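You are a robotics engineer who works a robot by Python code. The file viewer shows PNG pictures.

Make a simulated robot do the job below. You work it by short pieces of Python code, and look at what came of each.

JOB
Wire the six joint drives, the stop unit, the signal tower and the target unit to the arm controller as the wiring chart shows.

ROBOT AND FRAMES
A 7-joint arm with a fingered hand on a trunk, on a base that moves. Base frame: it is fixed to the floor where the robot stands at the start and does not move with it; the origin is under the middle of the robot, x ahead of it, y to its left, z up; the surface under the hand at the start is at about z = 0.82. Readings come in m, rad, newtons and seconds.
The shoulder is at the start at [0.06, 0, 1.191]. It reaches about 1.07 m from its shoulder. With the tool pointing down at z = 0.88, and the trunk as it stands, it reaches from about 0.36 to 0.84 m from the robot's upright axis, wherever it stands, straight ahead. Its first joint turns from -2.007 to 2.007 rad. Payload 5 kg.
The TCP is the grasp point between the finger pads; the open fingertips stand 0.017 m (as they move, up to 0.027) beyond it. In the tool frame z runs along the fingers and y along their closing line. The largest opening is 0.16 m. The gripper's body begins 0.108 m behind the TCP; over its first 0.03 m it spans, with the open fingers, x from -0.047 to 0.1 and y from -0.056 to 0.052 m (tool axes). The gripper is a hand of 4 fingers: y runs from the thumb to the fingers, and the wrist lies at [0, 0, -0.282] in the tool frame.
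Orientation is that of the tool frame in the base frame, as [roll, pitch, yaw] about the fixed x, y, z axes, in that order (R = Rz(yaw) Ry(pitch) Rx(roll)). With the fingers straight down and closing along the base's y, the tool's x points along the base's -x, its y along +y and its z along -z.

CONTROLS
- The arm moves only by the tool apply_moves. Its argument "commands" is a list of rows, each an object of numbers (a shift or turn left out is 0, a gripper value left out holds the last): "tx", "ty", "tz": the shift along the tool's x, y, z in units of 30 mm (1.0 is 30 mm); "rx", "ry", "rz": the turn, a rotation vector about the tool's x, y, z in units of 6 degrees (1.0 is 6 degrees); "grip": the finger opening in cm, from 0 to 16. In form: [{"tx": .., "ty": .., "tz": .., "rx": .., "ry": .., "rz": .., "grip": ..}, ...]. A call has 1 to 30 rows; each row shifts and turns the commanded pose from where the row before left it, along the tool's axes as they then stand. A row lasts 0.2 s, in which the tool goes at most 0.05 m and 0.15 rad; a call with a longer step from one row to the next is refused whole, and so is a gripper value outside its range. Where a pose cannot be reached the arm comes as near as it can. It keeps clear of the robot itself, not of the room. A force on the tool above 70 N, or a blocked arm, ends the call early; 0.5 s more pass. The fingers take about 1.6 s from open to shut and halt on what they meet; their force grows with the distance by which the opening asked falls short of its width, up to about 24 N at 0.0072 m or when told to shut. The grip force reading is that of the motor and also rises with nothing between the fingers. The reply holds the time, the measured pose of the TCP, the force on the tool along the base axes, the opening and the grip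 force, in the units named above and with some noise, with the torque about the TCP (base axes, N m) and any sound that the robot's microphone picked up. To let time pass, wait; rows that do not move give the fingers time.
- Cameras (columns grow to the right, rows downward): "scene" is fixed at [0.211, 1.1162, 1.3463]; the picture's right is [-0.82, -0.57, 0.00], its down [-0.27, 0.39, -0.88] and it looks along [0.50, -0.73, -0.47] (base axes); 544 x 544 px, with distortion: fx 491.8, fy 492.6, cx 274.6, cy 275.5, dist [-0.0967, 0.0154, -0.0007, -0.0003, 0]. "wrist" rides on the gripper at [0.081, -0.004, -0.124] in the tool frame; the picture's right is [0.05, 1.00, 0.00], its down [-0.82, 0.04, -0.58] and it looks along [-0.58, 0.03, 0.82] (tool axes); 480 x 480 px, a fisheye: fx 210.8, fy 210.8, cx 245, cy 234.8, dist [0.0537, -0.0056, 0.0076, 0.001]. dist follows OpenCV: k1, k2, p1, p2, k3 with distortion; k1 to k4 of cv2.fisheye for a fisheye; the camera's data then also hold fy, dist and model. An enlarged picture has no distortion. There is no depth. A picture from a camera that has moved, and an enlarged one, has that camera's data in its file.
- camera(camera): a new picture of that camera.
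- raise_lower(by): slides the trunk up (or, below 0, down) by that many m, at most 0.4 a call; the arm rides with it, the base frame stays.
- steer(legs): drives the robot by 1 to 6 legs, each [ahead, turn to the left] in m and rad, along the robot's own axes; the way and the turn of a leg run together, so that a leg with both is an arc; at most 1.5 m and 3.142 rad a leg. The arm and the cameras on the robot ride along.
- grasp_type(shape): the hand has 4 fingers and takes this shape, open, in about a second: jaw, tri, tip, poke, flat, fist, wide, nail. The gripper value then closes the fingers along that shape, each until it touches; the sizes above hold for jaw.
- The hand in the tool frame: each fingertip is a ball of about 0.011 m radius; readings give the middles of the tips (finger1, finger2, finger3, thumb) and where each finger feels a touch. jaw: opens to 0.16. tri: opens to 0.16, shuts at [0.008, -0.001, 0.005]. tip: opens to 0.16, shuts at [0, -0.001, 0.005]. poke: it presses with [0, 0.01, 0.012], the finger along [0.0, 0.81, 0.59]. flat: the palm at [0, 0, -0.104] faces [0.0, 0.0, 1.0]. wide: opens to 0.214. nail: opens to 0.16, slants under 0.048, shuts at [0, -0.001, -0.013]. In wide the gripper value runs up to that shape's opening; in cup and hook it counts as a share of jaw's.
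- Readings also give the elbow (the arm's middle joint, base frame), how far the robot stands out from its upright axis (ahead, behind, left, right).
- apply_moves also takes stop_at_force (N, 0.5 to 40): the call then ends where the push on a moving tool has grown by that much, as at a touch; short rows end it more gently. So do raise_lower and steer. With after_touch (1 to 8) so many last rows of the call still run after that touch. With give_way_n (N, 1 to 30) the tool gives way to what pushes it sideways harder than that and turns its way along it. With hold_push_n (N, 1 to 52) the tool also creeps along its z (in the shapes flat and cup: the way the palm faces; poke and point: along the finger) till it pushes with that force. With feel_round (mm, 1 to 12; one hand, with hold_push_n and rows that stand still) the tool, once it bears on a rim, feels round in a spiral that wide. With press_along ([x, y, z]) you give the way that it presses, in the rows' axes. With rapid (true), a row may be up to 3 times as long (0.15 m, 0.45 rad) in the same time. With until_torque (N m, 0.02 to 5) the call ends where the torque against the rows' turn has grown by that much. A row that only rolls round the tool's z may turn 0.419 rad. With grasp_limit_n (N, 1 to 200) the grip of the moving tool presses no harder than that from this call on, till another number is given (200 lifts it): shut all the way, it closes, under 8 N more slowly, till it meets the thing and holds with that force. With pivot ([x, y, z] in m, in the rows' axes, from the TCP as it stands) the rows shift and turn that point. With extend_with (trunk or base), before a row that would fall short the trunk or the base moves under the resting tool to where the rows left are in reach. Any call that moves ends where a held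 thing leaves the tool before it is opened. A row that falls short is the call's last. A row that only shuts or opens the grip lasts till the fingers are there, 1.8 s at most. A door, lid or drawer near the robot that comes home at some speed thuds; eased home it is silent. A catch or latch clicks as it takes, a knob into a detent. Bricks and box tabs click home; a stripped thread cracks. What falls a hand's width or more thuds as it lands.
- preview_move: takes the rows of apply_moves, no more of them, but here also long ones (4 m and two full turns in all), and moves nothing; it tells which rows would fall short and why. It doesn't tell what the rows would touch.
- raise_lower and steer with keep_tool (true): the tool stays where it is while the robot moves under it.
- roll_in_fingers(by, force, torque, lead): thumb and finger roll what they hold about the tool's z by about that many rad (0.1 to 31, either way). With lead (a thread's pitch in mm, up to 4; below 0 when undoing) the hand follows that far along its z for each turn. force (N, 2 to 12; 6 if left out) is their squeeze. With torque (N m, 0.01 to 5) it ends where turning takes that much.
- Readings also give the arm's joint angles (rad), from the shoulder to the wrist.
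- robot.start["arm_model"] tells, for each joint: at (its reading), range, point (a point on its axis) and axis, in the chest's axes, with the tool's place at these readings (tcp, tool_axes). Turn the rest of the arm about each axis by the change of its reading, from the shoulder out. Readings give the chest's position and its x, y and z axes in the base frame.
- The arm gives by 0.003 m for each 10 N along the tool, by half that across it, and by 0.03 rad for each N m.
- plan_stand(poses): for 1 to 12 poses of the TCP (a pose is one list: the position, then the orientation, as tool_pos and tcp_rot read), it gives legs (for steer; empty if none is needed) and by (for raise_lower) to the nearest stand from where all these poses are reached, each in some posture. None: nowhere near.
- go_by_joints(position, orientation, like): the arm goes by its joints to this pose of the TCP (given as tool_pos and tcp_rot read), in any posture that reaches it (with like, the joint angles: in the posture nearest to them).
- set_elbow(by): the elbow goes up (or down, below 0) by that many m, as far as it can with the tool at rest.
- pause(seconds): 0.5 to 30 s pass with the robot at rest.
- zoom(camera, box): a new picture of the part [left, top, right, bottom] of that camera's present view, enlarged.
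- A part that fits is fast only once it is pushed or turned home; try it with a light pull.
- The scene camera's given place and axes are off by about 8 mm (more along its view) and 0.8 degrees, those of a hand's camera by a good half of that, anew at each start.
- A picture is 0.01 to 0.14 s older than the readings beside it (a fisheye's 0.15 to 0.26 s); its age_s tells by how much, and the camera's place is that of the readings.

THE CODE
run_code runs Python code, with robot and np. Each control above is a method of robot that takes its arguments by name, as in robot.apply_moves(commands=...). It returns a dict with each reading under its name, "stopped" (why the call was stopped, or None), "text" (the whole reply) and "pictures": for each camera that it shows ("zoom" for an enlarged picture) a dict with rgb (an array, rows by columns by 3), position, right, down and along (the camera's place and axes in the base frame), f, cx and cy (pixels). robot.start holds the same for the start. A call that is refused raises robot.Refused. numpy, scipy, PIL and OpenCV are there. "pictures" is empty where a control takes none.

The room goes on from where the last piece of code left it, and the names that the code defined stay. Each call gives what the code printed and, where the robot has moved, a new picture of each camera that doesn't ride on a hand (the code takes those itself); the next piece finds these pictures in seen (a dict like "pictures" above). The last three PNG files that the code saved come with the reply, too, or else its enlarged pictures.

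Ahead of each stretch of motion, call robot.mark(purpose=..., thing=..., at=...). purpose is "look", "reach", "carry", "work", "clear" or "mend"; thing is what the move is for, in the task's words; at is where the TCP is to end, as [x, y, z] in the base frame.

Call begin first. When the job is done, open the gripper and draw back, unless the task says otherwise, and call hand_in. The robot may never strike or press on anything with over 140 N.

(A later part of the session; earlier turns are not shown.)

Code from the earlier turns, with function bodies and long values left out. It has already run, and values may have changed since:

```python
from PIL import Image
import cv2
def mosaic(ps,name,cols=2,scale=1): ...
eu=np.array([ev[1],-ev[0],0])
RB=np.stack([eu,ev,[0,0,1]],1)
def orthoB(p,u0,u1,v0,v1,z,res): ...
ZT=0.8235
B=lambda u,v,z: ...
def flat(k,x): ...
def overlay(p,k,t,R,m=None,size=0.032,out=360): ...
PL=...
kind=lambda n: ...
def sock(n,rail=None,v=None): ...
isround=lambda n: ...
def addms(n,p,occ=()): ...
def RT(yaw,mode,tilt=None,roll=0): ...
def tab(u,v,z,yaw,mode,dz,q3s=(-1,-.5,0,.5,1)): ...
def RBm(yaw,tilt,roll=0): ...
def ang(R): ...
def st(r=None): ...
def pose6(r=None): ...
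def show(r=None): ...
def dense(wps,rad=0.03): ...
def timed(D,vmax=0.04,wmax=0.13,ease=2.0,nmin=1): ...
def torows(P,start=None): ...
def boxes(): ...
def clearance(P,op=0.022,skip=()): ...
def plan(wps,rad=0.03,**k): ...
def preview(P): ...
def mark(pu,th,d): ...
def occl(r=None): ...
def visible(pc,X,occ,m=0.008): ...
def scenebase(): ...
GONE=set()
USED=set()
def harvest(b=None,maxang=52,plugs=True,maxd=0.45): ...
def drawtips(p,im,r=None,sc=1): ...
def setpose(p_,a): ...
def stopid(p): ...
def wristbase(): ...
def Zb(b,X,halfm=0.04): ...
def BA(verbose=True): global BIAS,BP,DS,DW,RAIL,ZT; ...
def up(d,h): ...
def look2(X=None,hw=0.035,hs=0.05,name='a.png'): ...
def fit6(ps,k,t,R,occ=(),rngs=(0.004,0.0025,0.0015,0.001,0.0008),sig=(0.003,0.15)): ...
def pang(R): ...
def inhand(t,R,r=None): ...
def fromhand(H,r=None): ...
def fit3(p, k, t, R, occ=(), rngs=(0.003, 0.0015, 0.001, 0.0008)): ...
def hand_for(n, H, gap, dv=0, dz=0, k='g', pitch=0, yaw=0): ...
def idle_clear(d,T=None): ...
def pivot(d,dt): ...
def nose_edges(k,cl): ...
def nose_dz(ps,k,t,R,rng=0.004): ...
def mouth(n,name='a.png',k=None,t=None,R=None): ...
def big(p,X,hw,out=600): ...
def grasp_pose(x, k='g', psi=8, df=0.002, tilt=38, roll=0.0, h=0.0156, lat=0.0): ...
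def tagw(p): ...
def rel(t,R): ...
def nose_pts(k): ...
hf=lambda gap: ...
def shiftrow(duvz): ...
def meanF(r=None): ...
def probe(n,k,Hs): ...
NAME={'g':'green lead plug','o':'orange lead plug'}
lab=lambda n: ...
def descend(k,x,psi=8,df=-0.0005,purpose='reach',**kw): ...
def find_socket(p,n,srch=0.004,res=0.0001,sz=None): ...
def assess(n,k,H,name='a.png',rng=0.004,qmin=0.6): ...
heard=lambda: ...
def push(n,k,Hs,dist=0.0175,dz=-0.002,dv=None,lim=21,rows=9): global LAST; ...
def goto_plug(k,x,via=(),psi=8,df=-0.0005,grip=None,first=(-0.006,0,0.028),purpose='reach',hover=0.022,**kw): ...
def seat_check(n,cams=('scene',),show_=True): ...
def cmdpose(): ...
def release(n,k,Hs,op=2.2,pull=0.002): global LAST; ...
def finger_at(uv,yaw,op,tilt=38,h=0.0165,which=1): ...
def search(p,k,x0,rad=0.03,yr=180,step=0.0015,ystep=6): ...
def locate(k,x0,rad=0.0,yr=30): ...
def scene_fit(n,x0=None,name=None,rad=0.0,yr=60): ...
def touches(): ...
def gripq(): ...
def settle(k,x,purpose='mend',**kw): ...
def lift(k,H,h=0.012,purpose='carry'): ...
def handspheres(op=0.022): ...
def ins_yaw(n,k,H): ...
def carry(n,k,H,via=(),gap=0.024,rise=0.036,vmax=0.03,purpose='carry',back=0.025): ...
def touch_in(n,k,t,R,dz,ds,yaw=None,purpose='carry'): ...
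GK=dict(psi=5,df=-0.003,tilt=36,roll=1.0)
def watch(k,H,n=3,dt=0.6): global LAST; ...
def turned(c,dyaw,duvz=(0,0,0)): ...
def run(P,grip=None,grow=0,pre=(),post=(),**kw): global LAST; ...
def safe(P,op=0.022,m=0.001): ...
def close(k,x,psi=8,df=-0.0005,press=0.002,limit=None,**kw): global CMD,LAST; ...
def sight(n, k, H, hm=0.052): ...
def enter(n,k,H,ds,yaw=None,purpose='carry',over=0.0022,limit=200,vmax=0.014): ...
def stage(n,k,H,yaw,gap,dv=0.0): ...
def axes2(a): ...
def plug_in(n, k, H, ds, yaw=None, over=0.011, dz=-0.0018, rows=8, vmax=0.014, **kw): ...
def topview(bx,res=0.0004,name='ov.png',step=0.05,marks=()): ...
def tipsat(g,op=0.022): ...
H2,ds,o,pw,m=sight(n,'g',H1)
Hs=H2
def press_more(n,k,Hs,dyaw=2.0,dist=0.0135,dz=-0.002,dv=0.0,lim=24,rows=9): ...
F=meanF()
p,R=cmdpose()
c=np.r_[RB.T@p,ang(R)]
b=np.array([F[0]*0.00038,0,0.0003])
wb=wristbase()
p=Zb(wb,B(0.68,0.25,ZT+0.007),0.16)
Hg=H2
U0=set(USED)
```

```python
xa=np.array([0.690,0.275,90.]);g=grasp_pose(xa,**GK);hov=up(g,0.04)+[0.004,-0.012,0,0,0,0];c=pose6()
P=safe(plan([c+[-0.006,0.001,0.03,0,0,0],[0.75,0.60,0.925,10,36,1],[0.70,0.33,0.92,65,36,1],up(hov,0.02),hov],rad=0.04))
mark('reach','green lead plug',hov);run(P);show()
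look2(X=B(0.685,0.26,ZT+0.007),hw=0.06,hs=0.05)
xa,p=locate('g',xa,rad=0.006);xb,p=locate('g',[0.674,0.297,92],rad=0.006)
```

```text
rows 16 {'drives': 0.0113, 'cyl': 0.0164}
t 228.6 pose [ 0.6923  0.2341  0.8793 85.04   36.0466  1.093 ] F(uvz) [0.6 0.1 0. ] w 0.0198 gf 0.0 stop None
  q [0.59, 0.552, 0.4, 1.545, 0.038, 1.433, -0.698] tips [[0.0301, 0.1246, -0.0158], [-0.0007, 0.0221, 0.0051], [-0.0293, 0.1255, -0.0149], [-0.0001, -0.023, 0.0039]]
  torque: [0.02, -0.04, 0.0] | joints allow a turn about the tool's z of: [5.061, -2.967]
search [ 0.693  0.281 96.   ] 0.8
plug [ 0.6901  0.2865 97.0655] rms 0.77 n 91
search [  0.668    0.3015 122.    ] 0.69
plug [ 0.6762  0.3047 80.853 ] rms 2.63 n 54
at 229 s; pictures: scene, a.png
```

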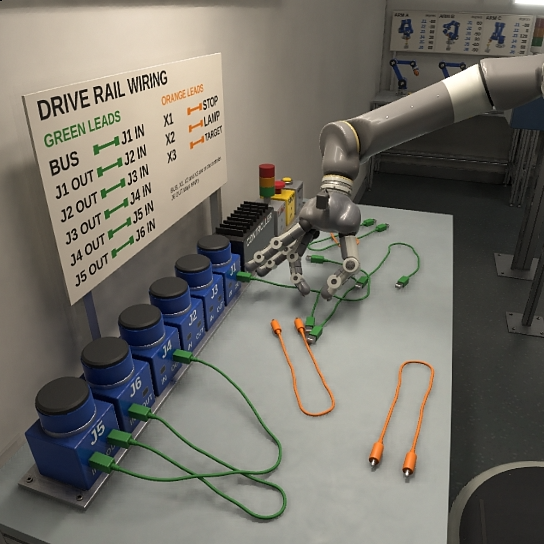

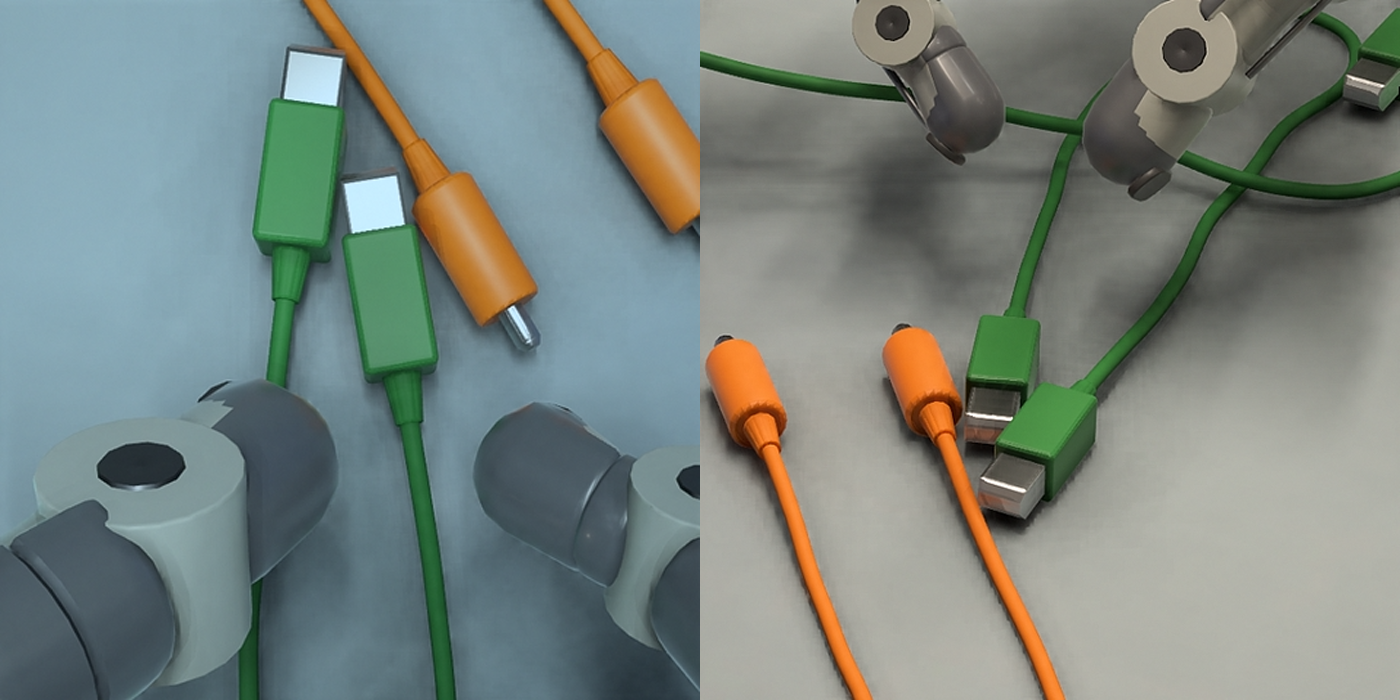

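```python
def wristtop(bx,z=0.006,res=0.00015,name='ov.png',step=0.01,marks=()):
    p=Zb(wristbase(),B((bx[0]+bx[1])/2,(bx[2]+bx[3])/2,ZT+z),0.62*max(bx[1]-bx[0],bx[3]-bx[2]))
    im=orthoB(p,*bx,ZT+z,res).copy()
    for x_ in np.arange(np.ceil(bx[0]/step)*step,bx[1],step):
        r=int(round((bx[1]-x_)/res));cv2.line(im,(0,r),(14,r),(255,255,0),1);cv2.putText(im,'%.2f'%x_,(16,r+4),0,0.4,(255,0,0),1)
        for y_ in np.arange(np.ceil(bx[2]/step)*step,bx[3],step): cv2.circle(im,(int(round((bx[3]-y_)/res)),r),1,(255,255,0),-1)
    for y_ in np.arange(np.ceil(bx[2]/step)*step,bx[3],step):
        c=int(round((bx[3]-y_)/res));cv2.putText(im,'%.2f'%y_,(c-14,12),0,0.4,(255,0,0),1)
    for q in marks: cv2.circle(im,(int((bx[3]-q[1])/res),int((bx[1]-q[0])/res)),int((q[2] if len(q)>2 else 0.011)/res),(255,0,255),1)
    Image.fromarray(im).save(name)
def mk(g,op): return [list(q[:2])+[0.002 if n_=='nail' else 0.011] for n_,q in tipsat(g,op).items()]
A0=finger_at([0.7105,0.2515],98,0.011,tilt=36,h=0.0178);print(A0,tipsat(A0,0.011))
wristtop((0.63,0.77,0.20,0.34),marks=mk(A0,0.011))
```

```text
[ 0.6951  0.2458  0.8408 98.     36.      0.    ] {'f': array([0.7105, 0.2516, 0.0165]), 'th': array([0.6763, 0.2458, 0.0178]), 'nail': array([0.6716, 0.2482, 0.0007]), 'i1': array([0.8147, 0.2788, 0.0503]), 'i3': array([0.8215, 0.2308, 0.0151]), 'i3h': array([ 0.7912,  0.2378, -0.0003])}
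at 229 s; pictures: ov.png
```

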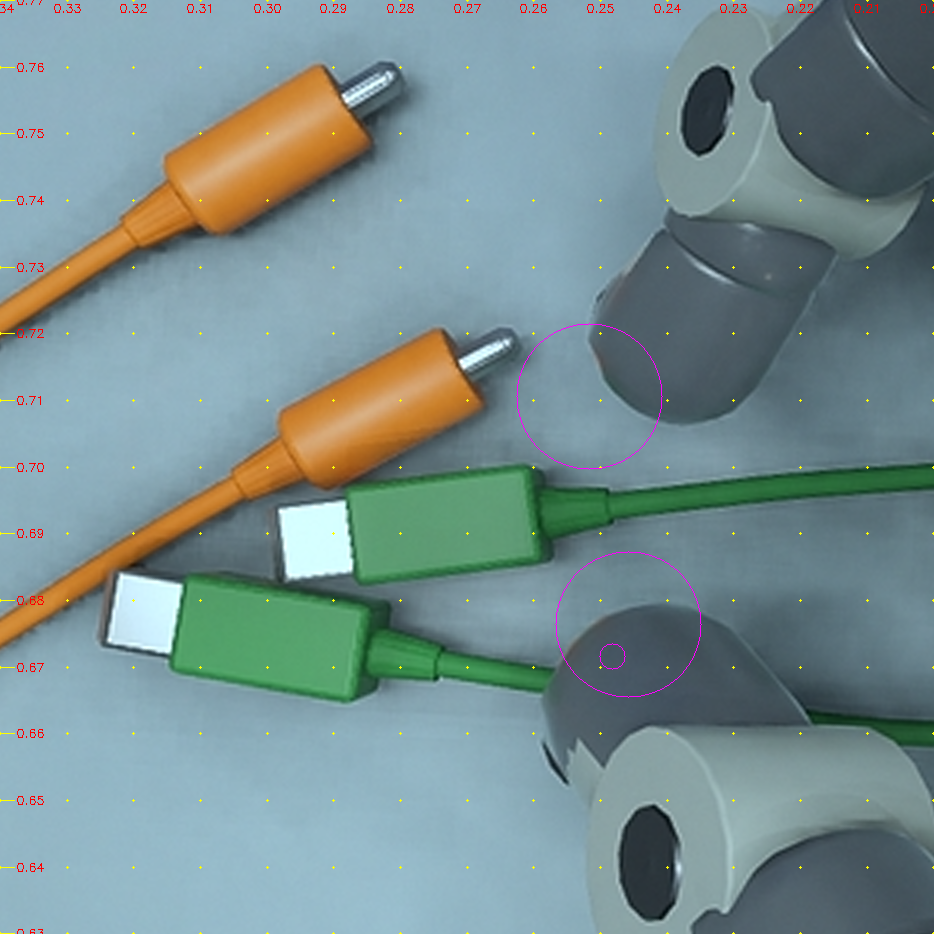

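```python
A0=finger_at([0.7105,0.2515],96,0.011,tilt=36,h=0.0172)
P1=plan([up(A0,0.02),A0],vmax=0.008,rad=0.006,ease=1)
ops=[0.011,0.0145,0.018,0.0215,0.025,0.0285,0.0285];fs=[[0.7105-0.019*s,0.2515+0.002*s] for s in np.linspace(0,1,7)]
P2=np.array([finger_at(f,96-8*i/6,op,tilt=36,h=0.0172+0.001*i/6) for i,(f,op) in enumerate(zip(fs,ops))])[1:]
P=safe(np.r_[P1,P2]);rows=torows(P,cmdpose());rows[0]['grip']=1.1
for i,op in enumerate(ops[1:6]): rows[len(P1)+i]['grip']=round(op*100,2)
mark('reach','green lead plug, parted from its neighbours',P[-1]);LAST=robot.apply_moves(commands=rows,stop_at_force=6.0);show()
wristtop((0.62,0.76,0.20,0.34),marks=mk(pose6(),0.0285))
```

```text
rows 13 {'table': 0.0043, 'plate': 0.0173}
t 230.1 pose [ 0.6945  0.2382  0.8661 90.0555 36.0985  0.583 ] F(uvz) [-1.2 -0.5 -2.1] w 0.0116 gf 0.1 stop stopped in row 4: the force on the tool changed by as much as was asked; the commanded pose now lies on the row's line, as far along as the tool got
  q [0.578, 0.599, 0.412, 1.51, -0.007, 1.461, -0.764] tips [[0.0301, 0.1246, -0.0158], [-0.0006, 0.0159, 0.0055], [-0.0306, 0.1231, -0.0133], [-0.0006, -0.0173, 0.0038]]
  torque: [-0.05, 0.2, -0.17] | touch: [-, -, [-0.0211, 0.1261, -0.0157], -] | joints allow a turn about the tool's z of: [5.061, -2.793] | stopped in row 4: the force on the tool changed by as much as was asked; the commanded pose now lies on the row's line, as far along as the tool got
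at 230 s; pictures: scene, ov.png
```

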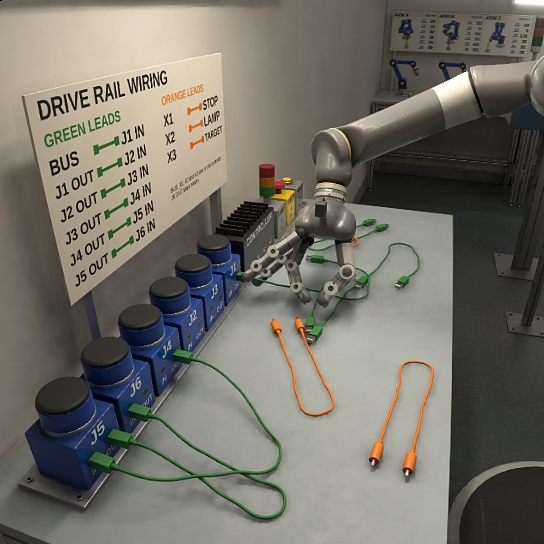

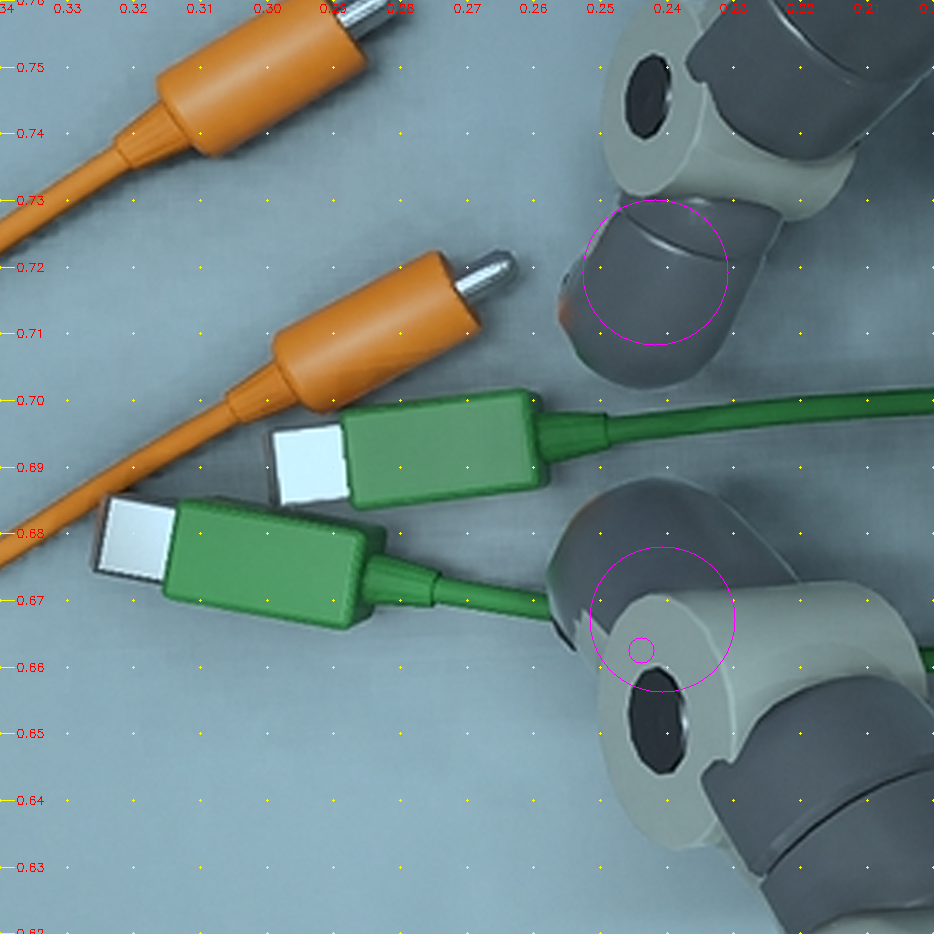

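```python
A0=finger_at([0.7110,0.2515],109,0.011,tilt=36,h=0.0172);c=pose6();print(tipsat(A0,0.011))
P1=plan([c+[-0.004,-0.007,0.002,0,0,0],c+[-0.004,-0.007,0.024,0,0,0],up(A0,0.046),A0],vmax=0.012,rad=0.008,ease=1)
ops=[0.011,0.0145,0.018,0.0215,0.025,0.0285,0.0285];fs=[[0.7110-0.024*s,0.2515+0.002*s] for s in np.linspace(0,1,7)]
P2=np.array([finger_at(f,109-9*i/6,op,tilt=36,h=0.0172+0.001*i/6) for i,(f,op) in enumerate(zip(fs,ops))])[1:]
P=safe(np.r_[P1,P2]);rows=torows(P,cmdpose())
for i,op in enumerate(ops[1:6]): rows[len(P1)+i]['grip']=round(op*100,2)
mark('mend','green lead plug, parted from its neighbours',P[-1]);LAST=robot.apply_moves(commands=rows,stop_at_force=6.0);show()
wristtop((0.62,0.76,0.20,0.34),marks=mk(pose6(),0.0285))
```

```text
{'f': array([0.711 , 0.2516, 0.0159]), 'th': array([0.6785, 0.2394, 0.0172]), 'nail': array([0.6734, 0.2408, 0.0001]), 'i1': array([0.8081, 0.2982, 0.0497]), 'i3': array([0.8239, 0.2523, 0.0145]), 'i3h': array([ 0.7928,  0.2534, -0.0009])}
rows 16 {'table': 0.0043, 'plate': 0.0141}
t 235.6 pose [  0.6625   0.2453   0.8394 100.5701  35.8672   0.0739] F(uvz) [ 0.2 -0.7  0.4] w 0.0281 gf 0.0 stop None
  q [0.59, 0.62, 0.447, 1.559, -0.079, 1.489, -0.916] tips [[0.0301, 0.1246, -0.0158], [-0.0003, 0.0245, 0.0053], [-0.03, 0.1214, -0.0121], [0.0004, -0.0264, 0.0039]]
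  torque: [-0.02, 0.01, 0.04] | joints allow a turn about the tool's z of: [5.236, -2.618]
at 236 s; pictures: scene, ov.png
```

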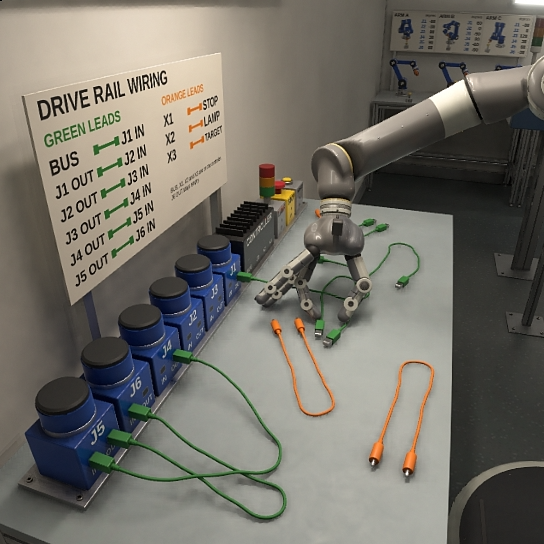

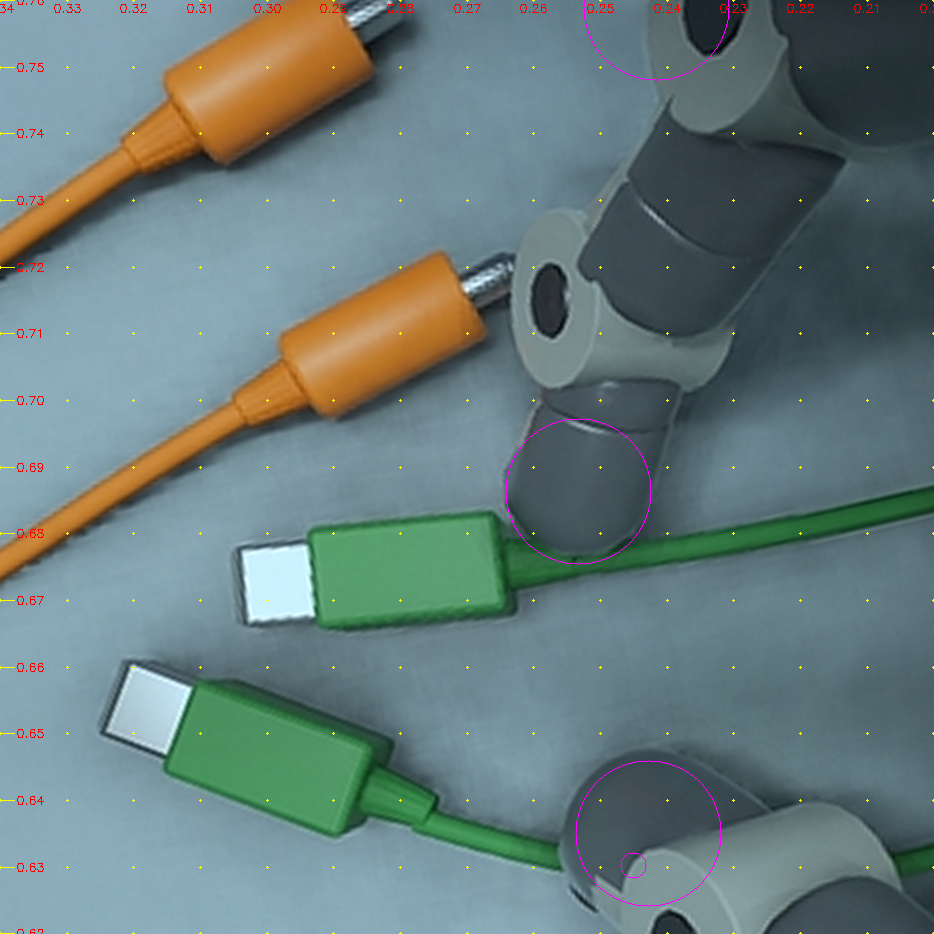

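```python
xa,p=locate('g',[0.673,0.291,95],rad=0.004);GK3=dict(GK,lat=0.0015);g=grasp_pose(xa,**GK3);print(g,tipsat(g,0.019))
via=up(g,0.0035)+[0.001,-0.011,0,4,0,0]
P=np.r_[plan([via,up(g,0.003)],vmax=0.006,rad=0.004,ease=1),[up(g,h) for h in np.arange(0.0018,-0.0041,-0.0012)]]
mark('reach','green lead plug',g);run(P,grip=1.9,stop_at_force=3.5);show()
xa,p=locate('g',xa,rad=0.004);rel(*flat('g',xa));print(grasp_pose(xa,**GK)-pose6())
look2(hw=0.04,hs=0.04);
```

```text
search [ 0.675  0.293 89.   ] 1.0
plug [ 0.673   0.2922 95.7354] rms 1.64 n 95
[ 0.674   0.2653  0.8381 90.7354 36.      1.    ] {'f': array([0.6939, 0.2691, 0.0135]), 'th': array([0.6512, 0.2676, 0.0155]), 'nail': array([ 0.6466,  0.2706, -0.0015]), 'i1': array([0.7973, 0.283 , 0.0455]), 'i3': array([0.7973, 0.2344, 0.0102]), 'i3h': array([ 0.7679,  0.2452, -0.0047])}
t 238.4 pose [ 0.6734  0.266   0.8396 90.7493 36.0443  0.9077] F(uvz) [0.2 0.8 1.2] w 0.0193 gf 0.1 stop stopped in row 11: the force on the tool changed by as much as was asked; the commanded pose now lies on the row's line, as far along as the tool got
  q [0.564, 0.578, 0.422, 1.623, 0.052, 1.347, -0.747] tips [[0.0301, 0.1246, -0.0158], [0.0, 0.019, 0.0064], [-0.0305, 0.1244, -0.0158], [0.0001, -0.0222, 0.004]]
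  torque: [0.0, 0.0, 0.02] | touch: [-, -, -, [-0.0082, -0.0247, 0.0189]] | joints allow a turn about the tool's z of: [5.061, -2.967] | stopped in row 11: the force on the tool changed by as much as was asked; the commanded pose now lies on the row's line, as far along as the tool got
search [  0.669    0.2957 101.7354] 0.98
plug [  0.6669   0.2975 102.9294] rms 0.60 n 95
  finger [-32.5 -18.5   7.8] thumb [-25.1  22.   10.4] psi 12.2
[-0.0006  0.0054 -0.0015  7.1801 -0.0443  0.0923]
at 238 s; pictures: scene, a.png
```

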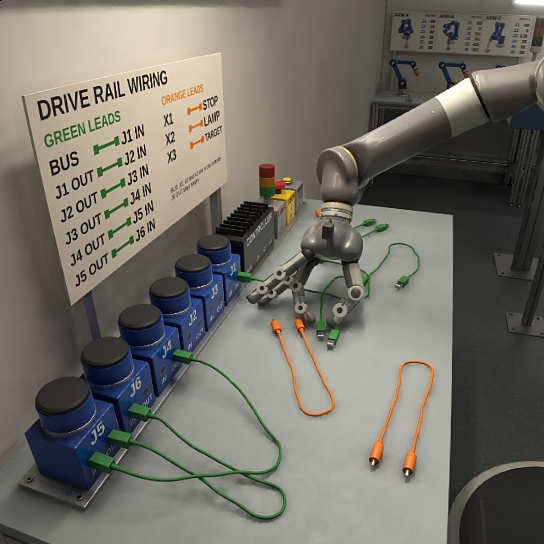

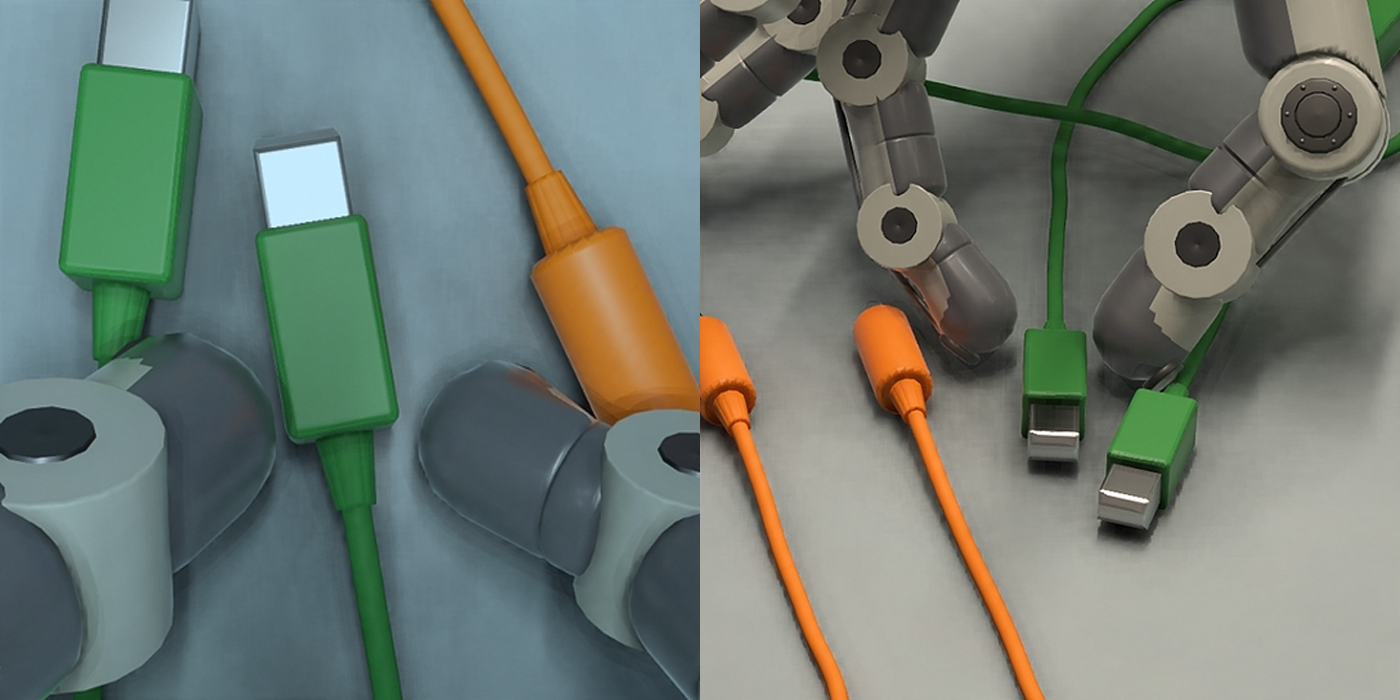

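```python
GK3=dict(GK,lat=-0.0012);g=grasp_pose(xa,**GK3)
P=np.array([up(g,0.003)+[0.001,-0.003,0,-3,0,0],up(g,0.003)]+[up(g,h) for h in np.arange(0.0018,-0.0041,-0.0012)])
mark('reach','green lead plug',g);run(P,stop_at_force=3.0);print('down: dz %.1f'%((pose6()[2]-g[2])*1e3),touches())
x,H0=close('g',xa,press=0.002,limit=12,**GK)
H1,pb=lift('g',H0,h=0.012);print(LAST['text'])
look2(hw=0.04,hs=0.1);
```

```text
down: dz 0.9 [None, None, None, [-0.0086, -0.0248, 0.0191]]
plug [  0.6676   0.297  105.0143] rms 0.48 n 94
  finger [-26.8 -19.9   7.1] thumb [-22.8  21.1   9.8] psi 7.4
  xy error [-1.2  1. ]
plug [  0.6695   0.2974 102.0156] rms 1.04 n 55
  finger [-23.2 -14.6   9.6] thumb [-22.   17.    9.9] psi 4.0
  w 0.013 gf 11.6 F [ 1.6 -0.6  3.8]
  normals down: finger 8 thumb 11 w 0.0129 gf 5.7
  finger [-23.5 -14.5   8.9] thumb [-21.9  17.4   9.9] psi 4.5
clock: 242.5
tool_pos: [0.5683, 0.4566, 0.8506]
tcp_rot: [-3.137, -0.625, 1.999]
contact_force: [-0.2, 0.3, -0.4]
torque: [0.01, -0.01, -0.02]
gripper_width: 0.0129
grip_force: 5.7
shape: tip
fingertips: [[0.03, 0.1024, 0.0023], [0.0002, 0.0146, 0.0055], [-0.0297, 0.104, 0.0009], [-0.0001, -0.0174, 0.0043]]
touch: [-, [-0.0015, 0.0066, 0.0058], -, [-0.0012, -0.0082, 0.0057]]
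joint angles: [0.543, 0.606, 0.445, 1.55, -0.038, 1.452, -0.827]
elbow: [0.291, 0.2093, 1.2408]
joints allow a turn about the tool's z of: [5.236, -2.793]
trunk travel left (down, up): [-0.553, 0.437]
robot x, y, heading: [-0.0148, 0.2239, 0.336]
stands out: [0.745, 0.302, 0.345, 0.345]
chest position: [-0.0127, 0.2238, 0.9433]
chest axes: [[0.9448, 0.3278, -0.0002], [-0.3278, 0.9448, 0.0], [0.0002, 0.0, 1.0]]
at 242 s; pictures: scene, a.png
```

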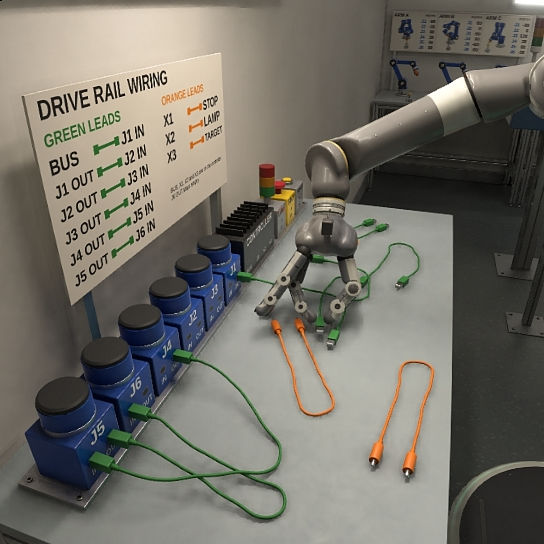

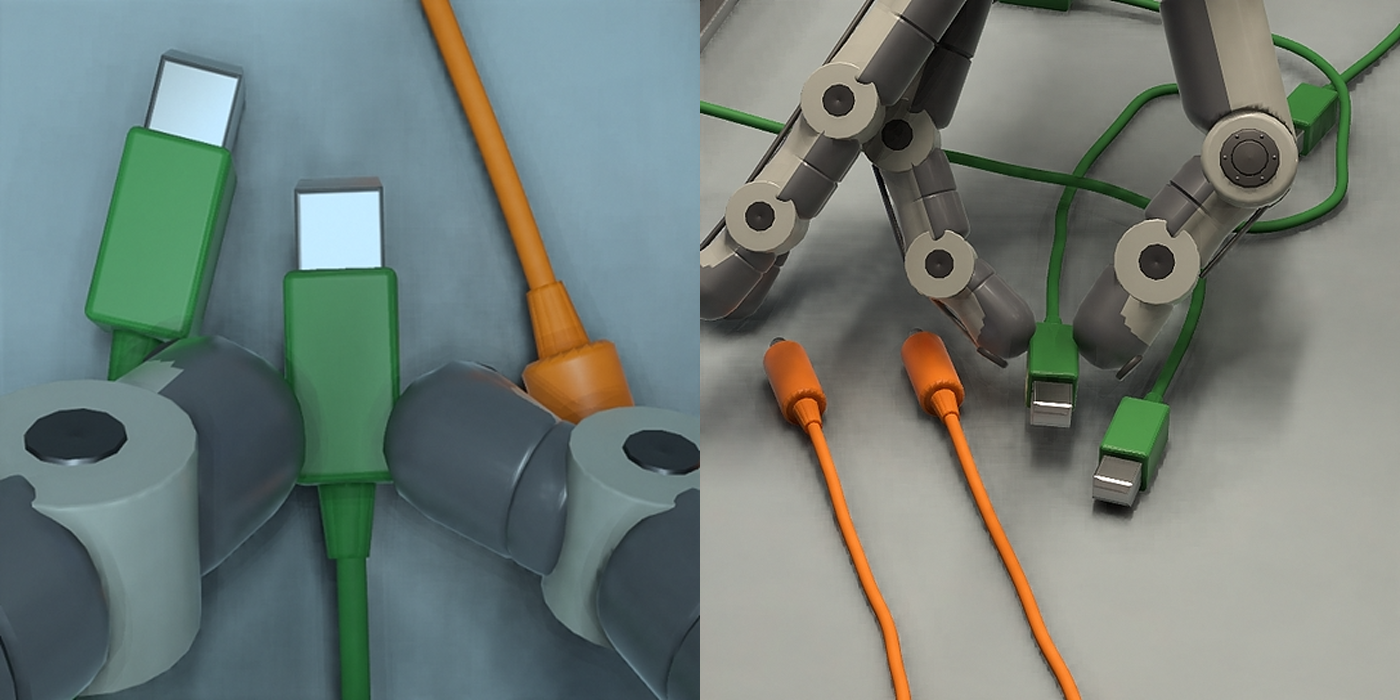

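```python
def deliver(n,k,H1,via,syaw=15,gap=0.056,dv=0.003,over=0.012,vmax=0.03,rad=0.03,yaw=None,**kw):
    global H2,Hs,ds
    d=stage(n,k,H1,syaw,gap,dv=dv);print('stage',d,'ins yaw %.1f'%ins_yaw(n,k,H1))
    P=safe(plan([v(d) if callable(v) else v for v in via]+[d],rad=rad,vmax=vmax,wmax=0.11),0.01)
    P2=timed(dense([d,hand_for(n,H1,0.0234,k=k,yaw=-3)]),0.014);print(clearance(P2,0.01))
    mark('carry',NAME[k]+' to '+lab(n),d);run(P,post=[{'tx':0}]*2,grasp_limit_n=200);ck=LAST['clock']
    assert touches()[1] is not None and touches()[3] is not None,touches()
    H2,ds,o,pw,m=sight(n,k,H1);print('q %.2f'%o['q'],o['dv'],o['dz'],ds,len(m['I']),H2[0]-H1[0],touches(),LAST['grip_force'])
    mosaic([pw,o['im']],'a.png')
    assert o['q']>0.6 and len(m['I'])>20
    P,yw=plug_in(n,k,H2,ds,yaw=yaw,over=over,**kw);print(ck,LAST['clock'],len(P),yw)
    Hs=H2;probe(n,k,Hs);gripq();mouth(n,'b.png')
c=pose6()
deliver('J3O','g',H1,[c+[0,0.004,0.05,-8,0,0],lambda d:up(d,0.028)+[-0.008,0,0,5,0,0]],syaw=18,rad=0.02)
```

```text
stage [ 0.7773  0.2999  0.8788 13.434  35.7543  0.2608] ins yaw -2.8
rows 16 {'table': 0.0081}
{}
q 0.93 0.0002 0.0002 [0.0001 0.0002 0.    ] 53 [0.     0.0002 0.    ] [None, [-0.0012, 0.0068, 0.0062], None, [-0.0011, -0.0083, 0.0072]] 10.4
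STOPPED: stopped in row 17: the held thing left the tool; the commanded pose is now the measured one
246.6 250.6 21 -2.815972301342174
[0.837  0.2993 0.8754] F [-3.1 -0.2  0.2] gf 23.8 w 0.0052 slip [0. 0. 0.] gap -3.6 ['torque: [-0.01, 0.05, -0.25]', 'touch: [[0.0376, 0.0928, 0.0098], -, -, -]', 'stopped in row 17: the held thing left the tool; the commanded pose is now the measured one']
  normals down: finger nan thumb nan w 0.0052 gf 23.8
at 251 s; pictures: scene, a.png, b.png
```

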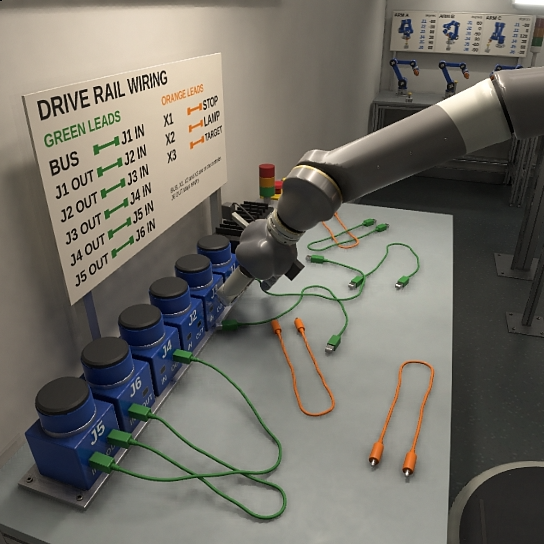

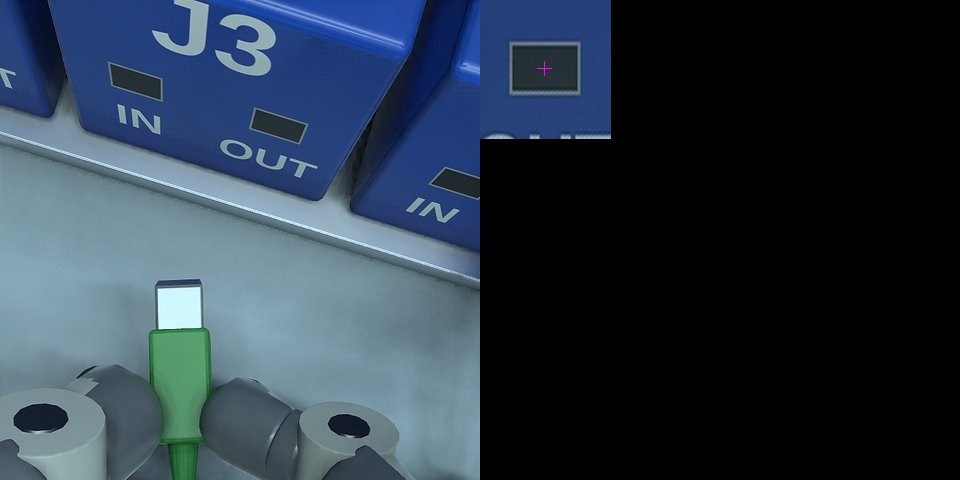

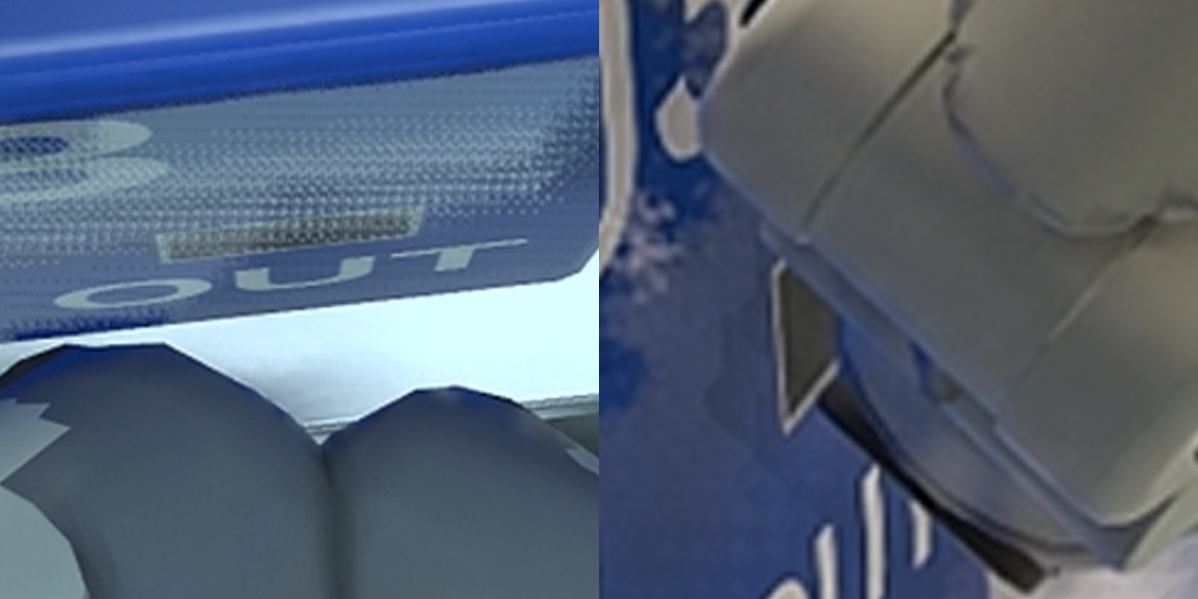

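```python
x=scene_fit('G3a',[0.83,0.325,35],rad=0.025,yr=45,name='a.png');PL['G3a']=x
xb=scene_fit('G3b',[0.63,0.33,90],rad=0.03,yr=45);PL['G3b']=xb
topview((0.55,0.87,0.0,0.45),res=0.0004)
```

```text
search [ 0.8455  0.321  20.    ] 0.85
G3a scene [ 0.8446  0.3272 26.4205] rms 0.39 81 of 115 was [ 0.6468  0.241  96.855 ]
search [ 0.6405  0.3225 81.    ] 0.96
G3b scene [ 0.6416  0.3305 80.0948] rms 0.22 65 of 104 was [ 0.6031  0.2359 97.187 ]
at 251 s; pictures: a.png, ov.png
```

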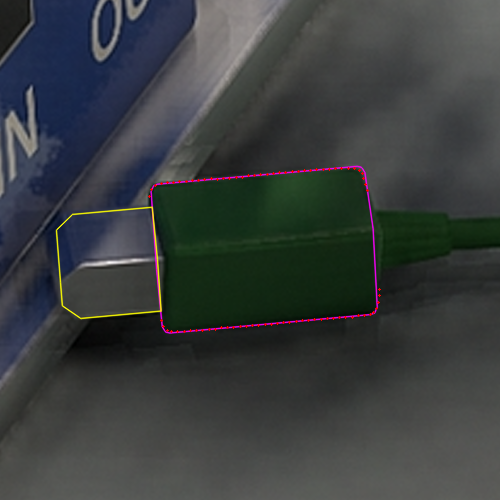

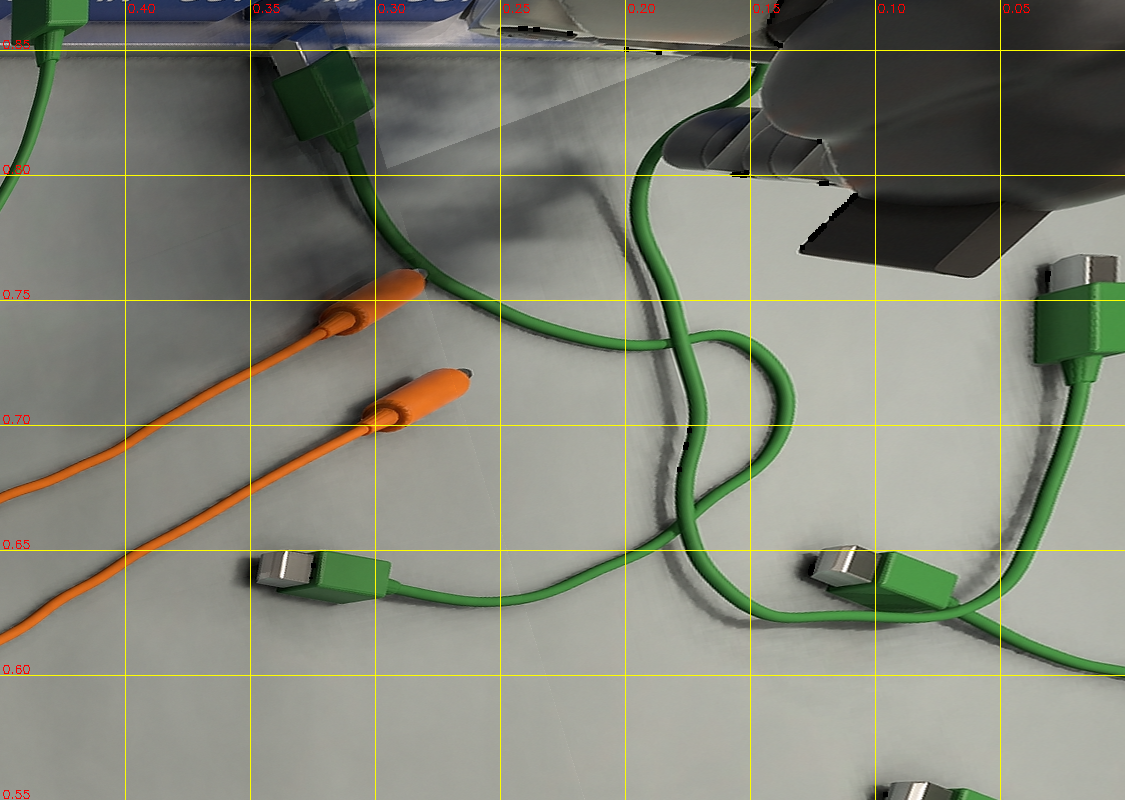

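```python
print(LAST['fingertips'])
xo=scene_fit('O1b',rad=0.006,yr=15);PL['O1b']=xo;PL['O1a']=scene_fit('O1a',rad=0.006,yr=15)
GO=dict(psi=3,df=-0.004,tilt=36,roll=0.3)
g=grasp_pose(xo,'o',**GO);print(g,tipsat(g,0.019))
xo=goto_plug('o',xo,first=(-0.022,-0.004,0.022),via=[[0.76,0.295,0.905,-30,36,0.3]],grip=1.9,**GO)
look2(hw=0.05,hs=0.06);
```

```text
[[0.0307, 0.0937, 0.0046], [0.0003, 0.0069, 0.0028], [-0.03, 0.0961, 0.0036], [0.0004, -0.0099, 0.0011]]
search [  0.7195   0.2674 -61.3327] 0.93
O1b scene [  0.7164   0.2724 -61.4715] rms 0.67 78 of 92 was [  0.7165   0.2719 -58.3327]
search [  0.7568   0.2889 -61.5048] 0.84
O1a scene [  0.7558   0.2902 -59.4274] rms 0.82 69 of 92 was [  0.7538   0.2949 -58.5048]
[  0.7042   0.2951   0.8383 -64.4715  36.       0.3   ] {'f': array([0.6877, 0.2833, 0.0139]), 'th': array([0.7258, 0.3026, 0.0154]), 'nail': array([ 0.7311,  0.3018, -0.0016]), 'i1': array([0.6   , 0.2276, 0.0472]), 'i3': array([0.5792, 0.2715, 0.0119]), 'i3h': array([ 0.6103,  0.2739, -0.0033])}
reach rows 11 {}
t 253.6 pose [  0.7042   0.2941   0.8602 -63.7703  36.0976   0.4441] F(uvz) [ 0.5 -0.8 -0.5] w 0.0203 gf 0.1 stop None
  q [-1.068, 0.705, -1.005, 1.67, -0.333, 1.063, 2.705] tips [[0.0305, 0.1241, -0.014], [-0.0001, 0.0195, 0.0053], [-0.03, 0.1235, -0.0145], [0.0001, -0.0216, 0.0038]]
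  torque: [-0.03, 0.01, -0.04] | joints allow a turn about the tool's z of: [1.571, -6.109]
plug [  0.7162   0.2726 -60.89  ] rms 1.11 n 90
at 254 s; pictures: scene, a.png
```

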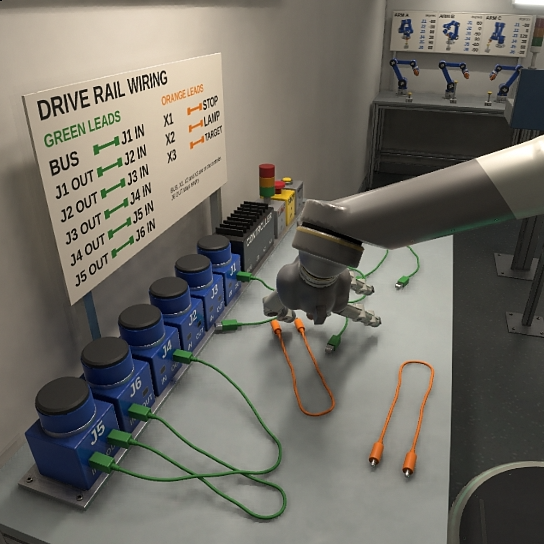

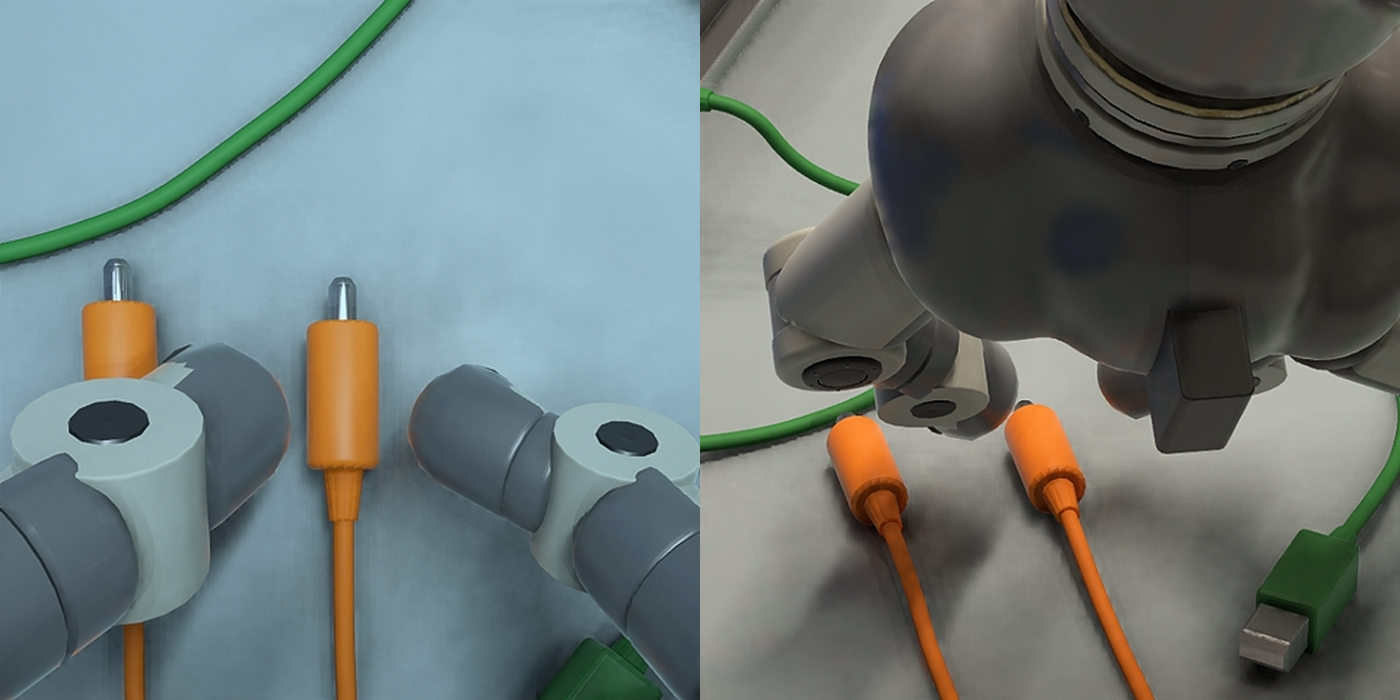

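```python
g=descend('o',xo,**GO)
x,H0=close('o',xo,press=0.003,limit=12,**GO);gripq()
H1,pb=lift('o',H0,h=0.009);print(LAST['text'])
look2(hw=0.035,hs=0.035);
```

```text
down: dz 1.7 True ['touch: [-, -, -, [-0.0077, -0.0243, 0.0192]]']
plug [  0.7161   0.2723 -60.9831] rms 1.22 n 90
  finger [-23.7 -19.5   9.1] thumb [-22.3  21.6  10.7] psi 2.9
  xy error [0.  0.1]
plug [  0.7175   0.2734 -60.5386] rms 1.50 n 47
  finger [-22.4 -14.9   7.4] thumb [-21.2  14.7   8.8] psi 3.2
  w 0.0059 gf 4.7 F [2.4 1.1 6.9]
  normals down: finger 25 thumb 83 w 0.0059 gf 4.7
STOPPED: stopped in row 2: the held thing left the tool; the commanded pose is now the measured one
  normals down: finger nan thumb nan w 0.0 gf 7.9
  finger [-19.4 -10.8   7.3] thumb [-20.3  11.8   9.6] psi 2.0
clock: 258.7
tool_pos: [0.5919, 0.4829, 0.8478]
tcp_rot: [-3.129, -0.631, -0.829]
contact_force: [-0.1, -0.2, -0.5]
torque: [-0.01, 0.0, 0.0]
gripper_width: 0.0
grip_force: 7.9
shape: tip
fingertips: [[0.0305, 0.1241, -0.014], [0.0001, 0.012, 0.0062], [-0.0298, 0.1243, -0.014], [-0.0001, -0.0106, 0.0036]]
joint angles: [-1.058, 0.712, -0.984, 1.681, -0.333, 1.033, 2.733]
elbow: [0.1223, 0.5001, 1.2227]
joints allow a turn about the tool's z of: [1.396, -6.109]
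trunk travel left (down, up): [-0.551, 0.439]
robot x, y, heading: [-0.0148, 0.2239, 0.336]
stands out: [0.715, 0.302, 0.345, 0.345]
chest position: [-0.013, 0.2223, 0.9416]
chest axes: [[0.9448, 0.3277, -0.0001], [-0.3277, 0.9448, -0.0002], [0.0, 0.0002, 1.0]]
stopped in row 2: the held thing left the tool; the commanded pose is now the measured one
at 259 s; pictures: scene, a.png
```

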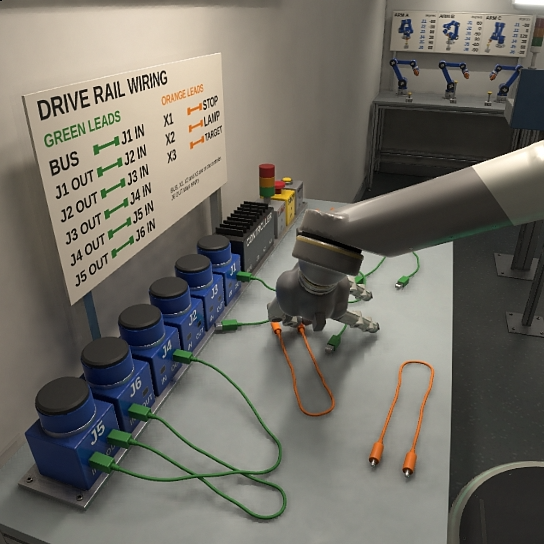

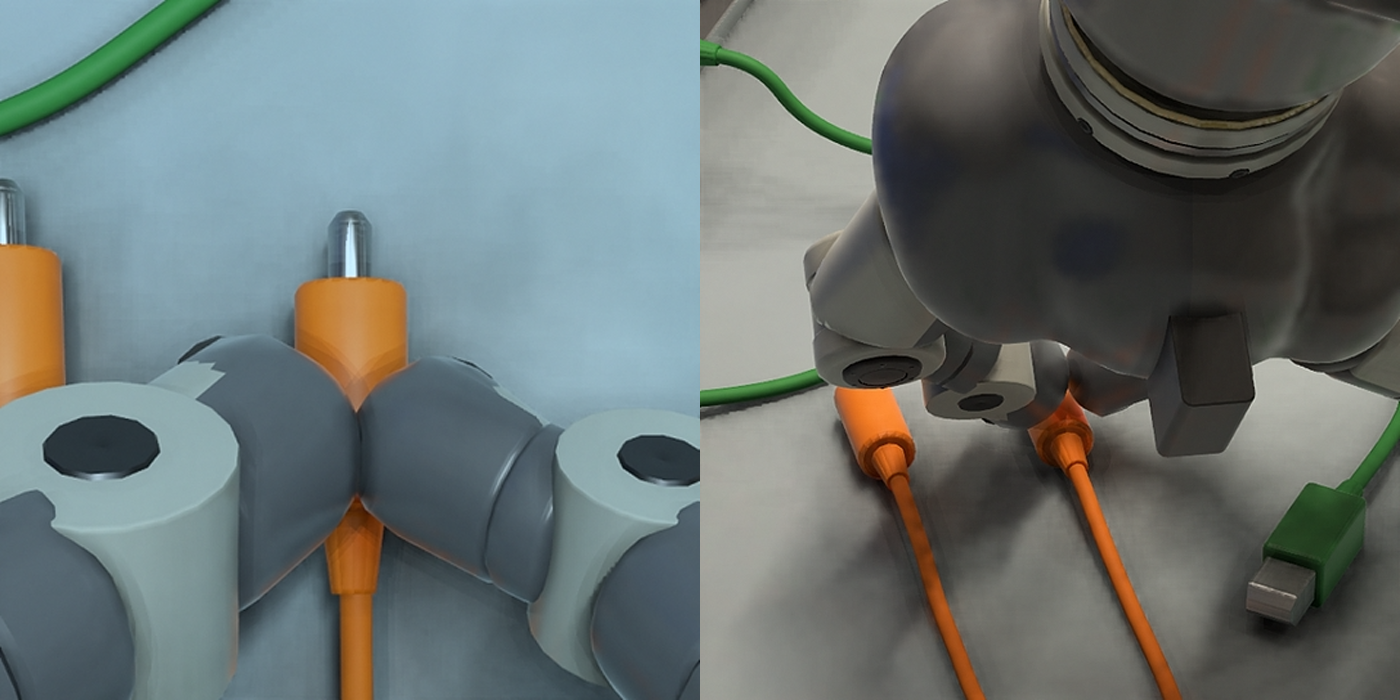

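```python
c=pose6();d=c+[0,0,0.024,0,0,4.5];mark('mend','orange lead plug',d)
run(plan([d],vmax=0.012,ease=1))
LAST=robot.grasp_type(shape='nail');LAST=robot.apply_moves(commands=[{'grip':2.4}]);show()
P0,Rt=st();Xc=P0+Rt@np.array([0,0,-0.008])
pw,ps=look2(X=Xc,hw=0.04,hs=0.04)
xo,p=locate('o',xo,rad=0.004)
```

```text
t 264.0 pose [  0.7041   0.2956   0.873  -63.7372  36.315    5.0204] F(uvz) [ 0.1 -0.  -0.3] w 0.0247 gf 0.0 stop None
  q [-1.115, 0.654, -1.035, 1.723, -0.337, 0.981, 2.782] tips [[0.03, 0.123, -0.0132], [0.0001, 0.0205, -0.0128], [-0.0296, 0.1244, -0.0149], [-0.0002, -0.0251, -0.0138]]
  mean force: [0.15, 0.02, -0.25] | torque: [-0.02, 0.0, 0.01] | joints allow a turn about the tool's z of: [1.571, -6.109]
search [  0.7152   0.2746 -60.89  ] 1.0
plug [  0.7152   0.2729 -60.5884] rms 1.04 n 90
at 264 s; pictures: scene, a.png
```

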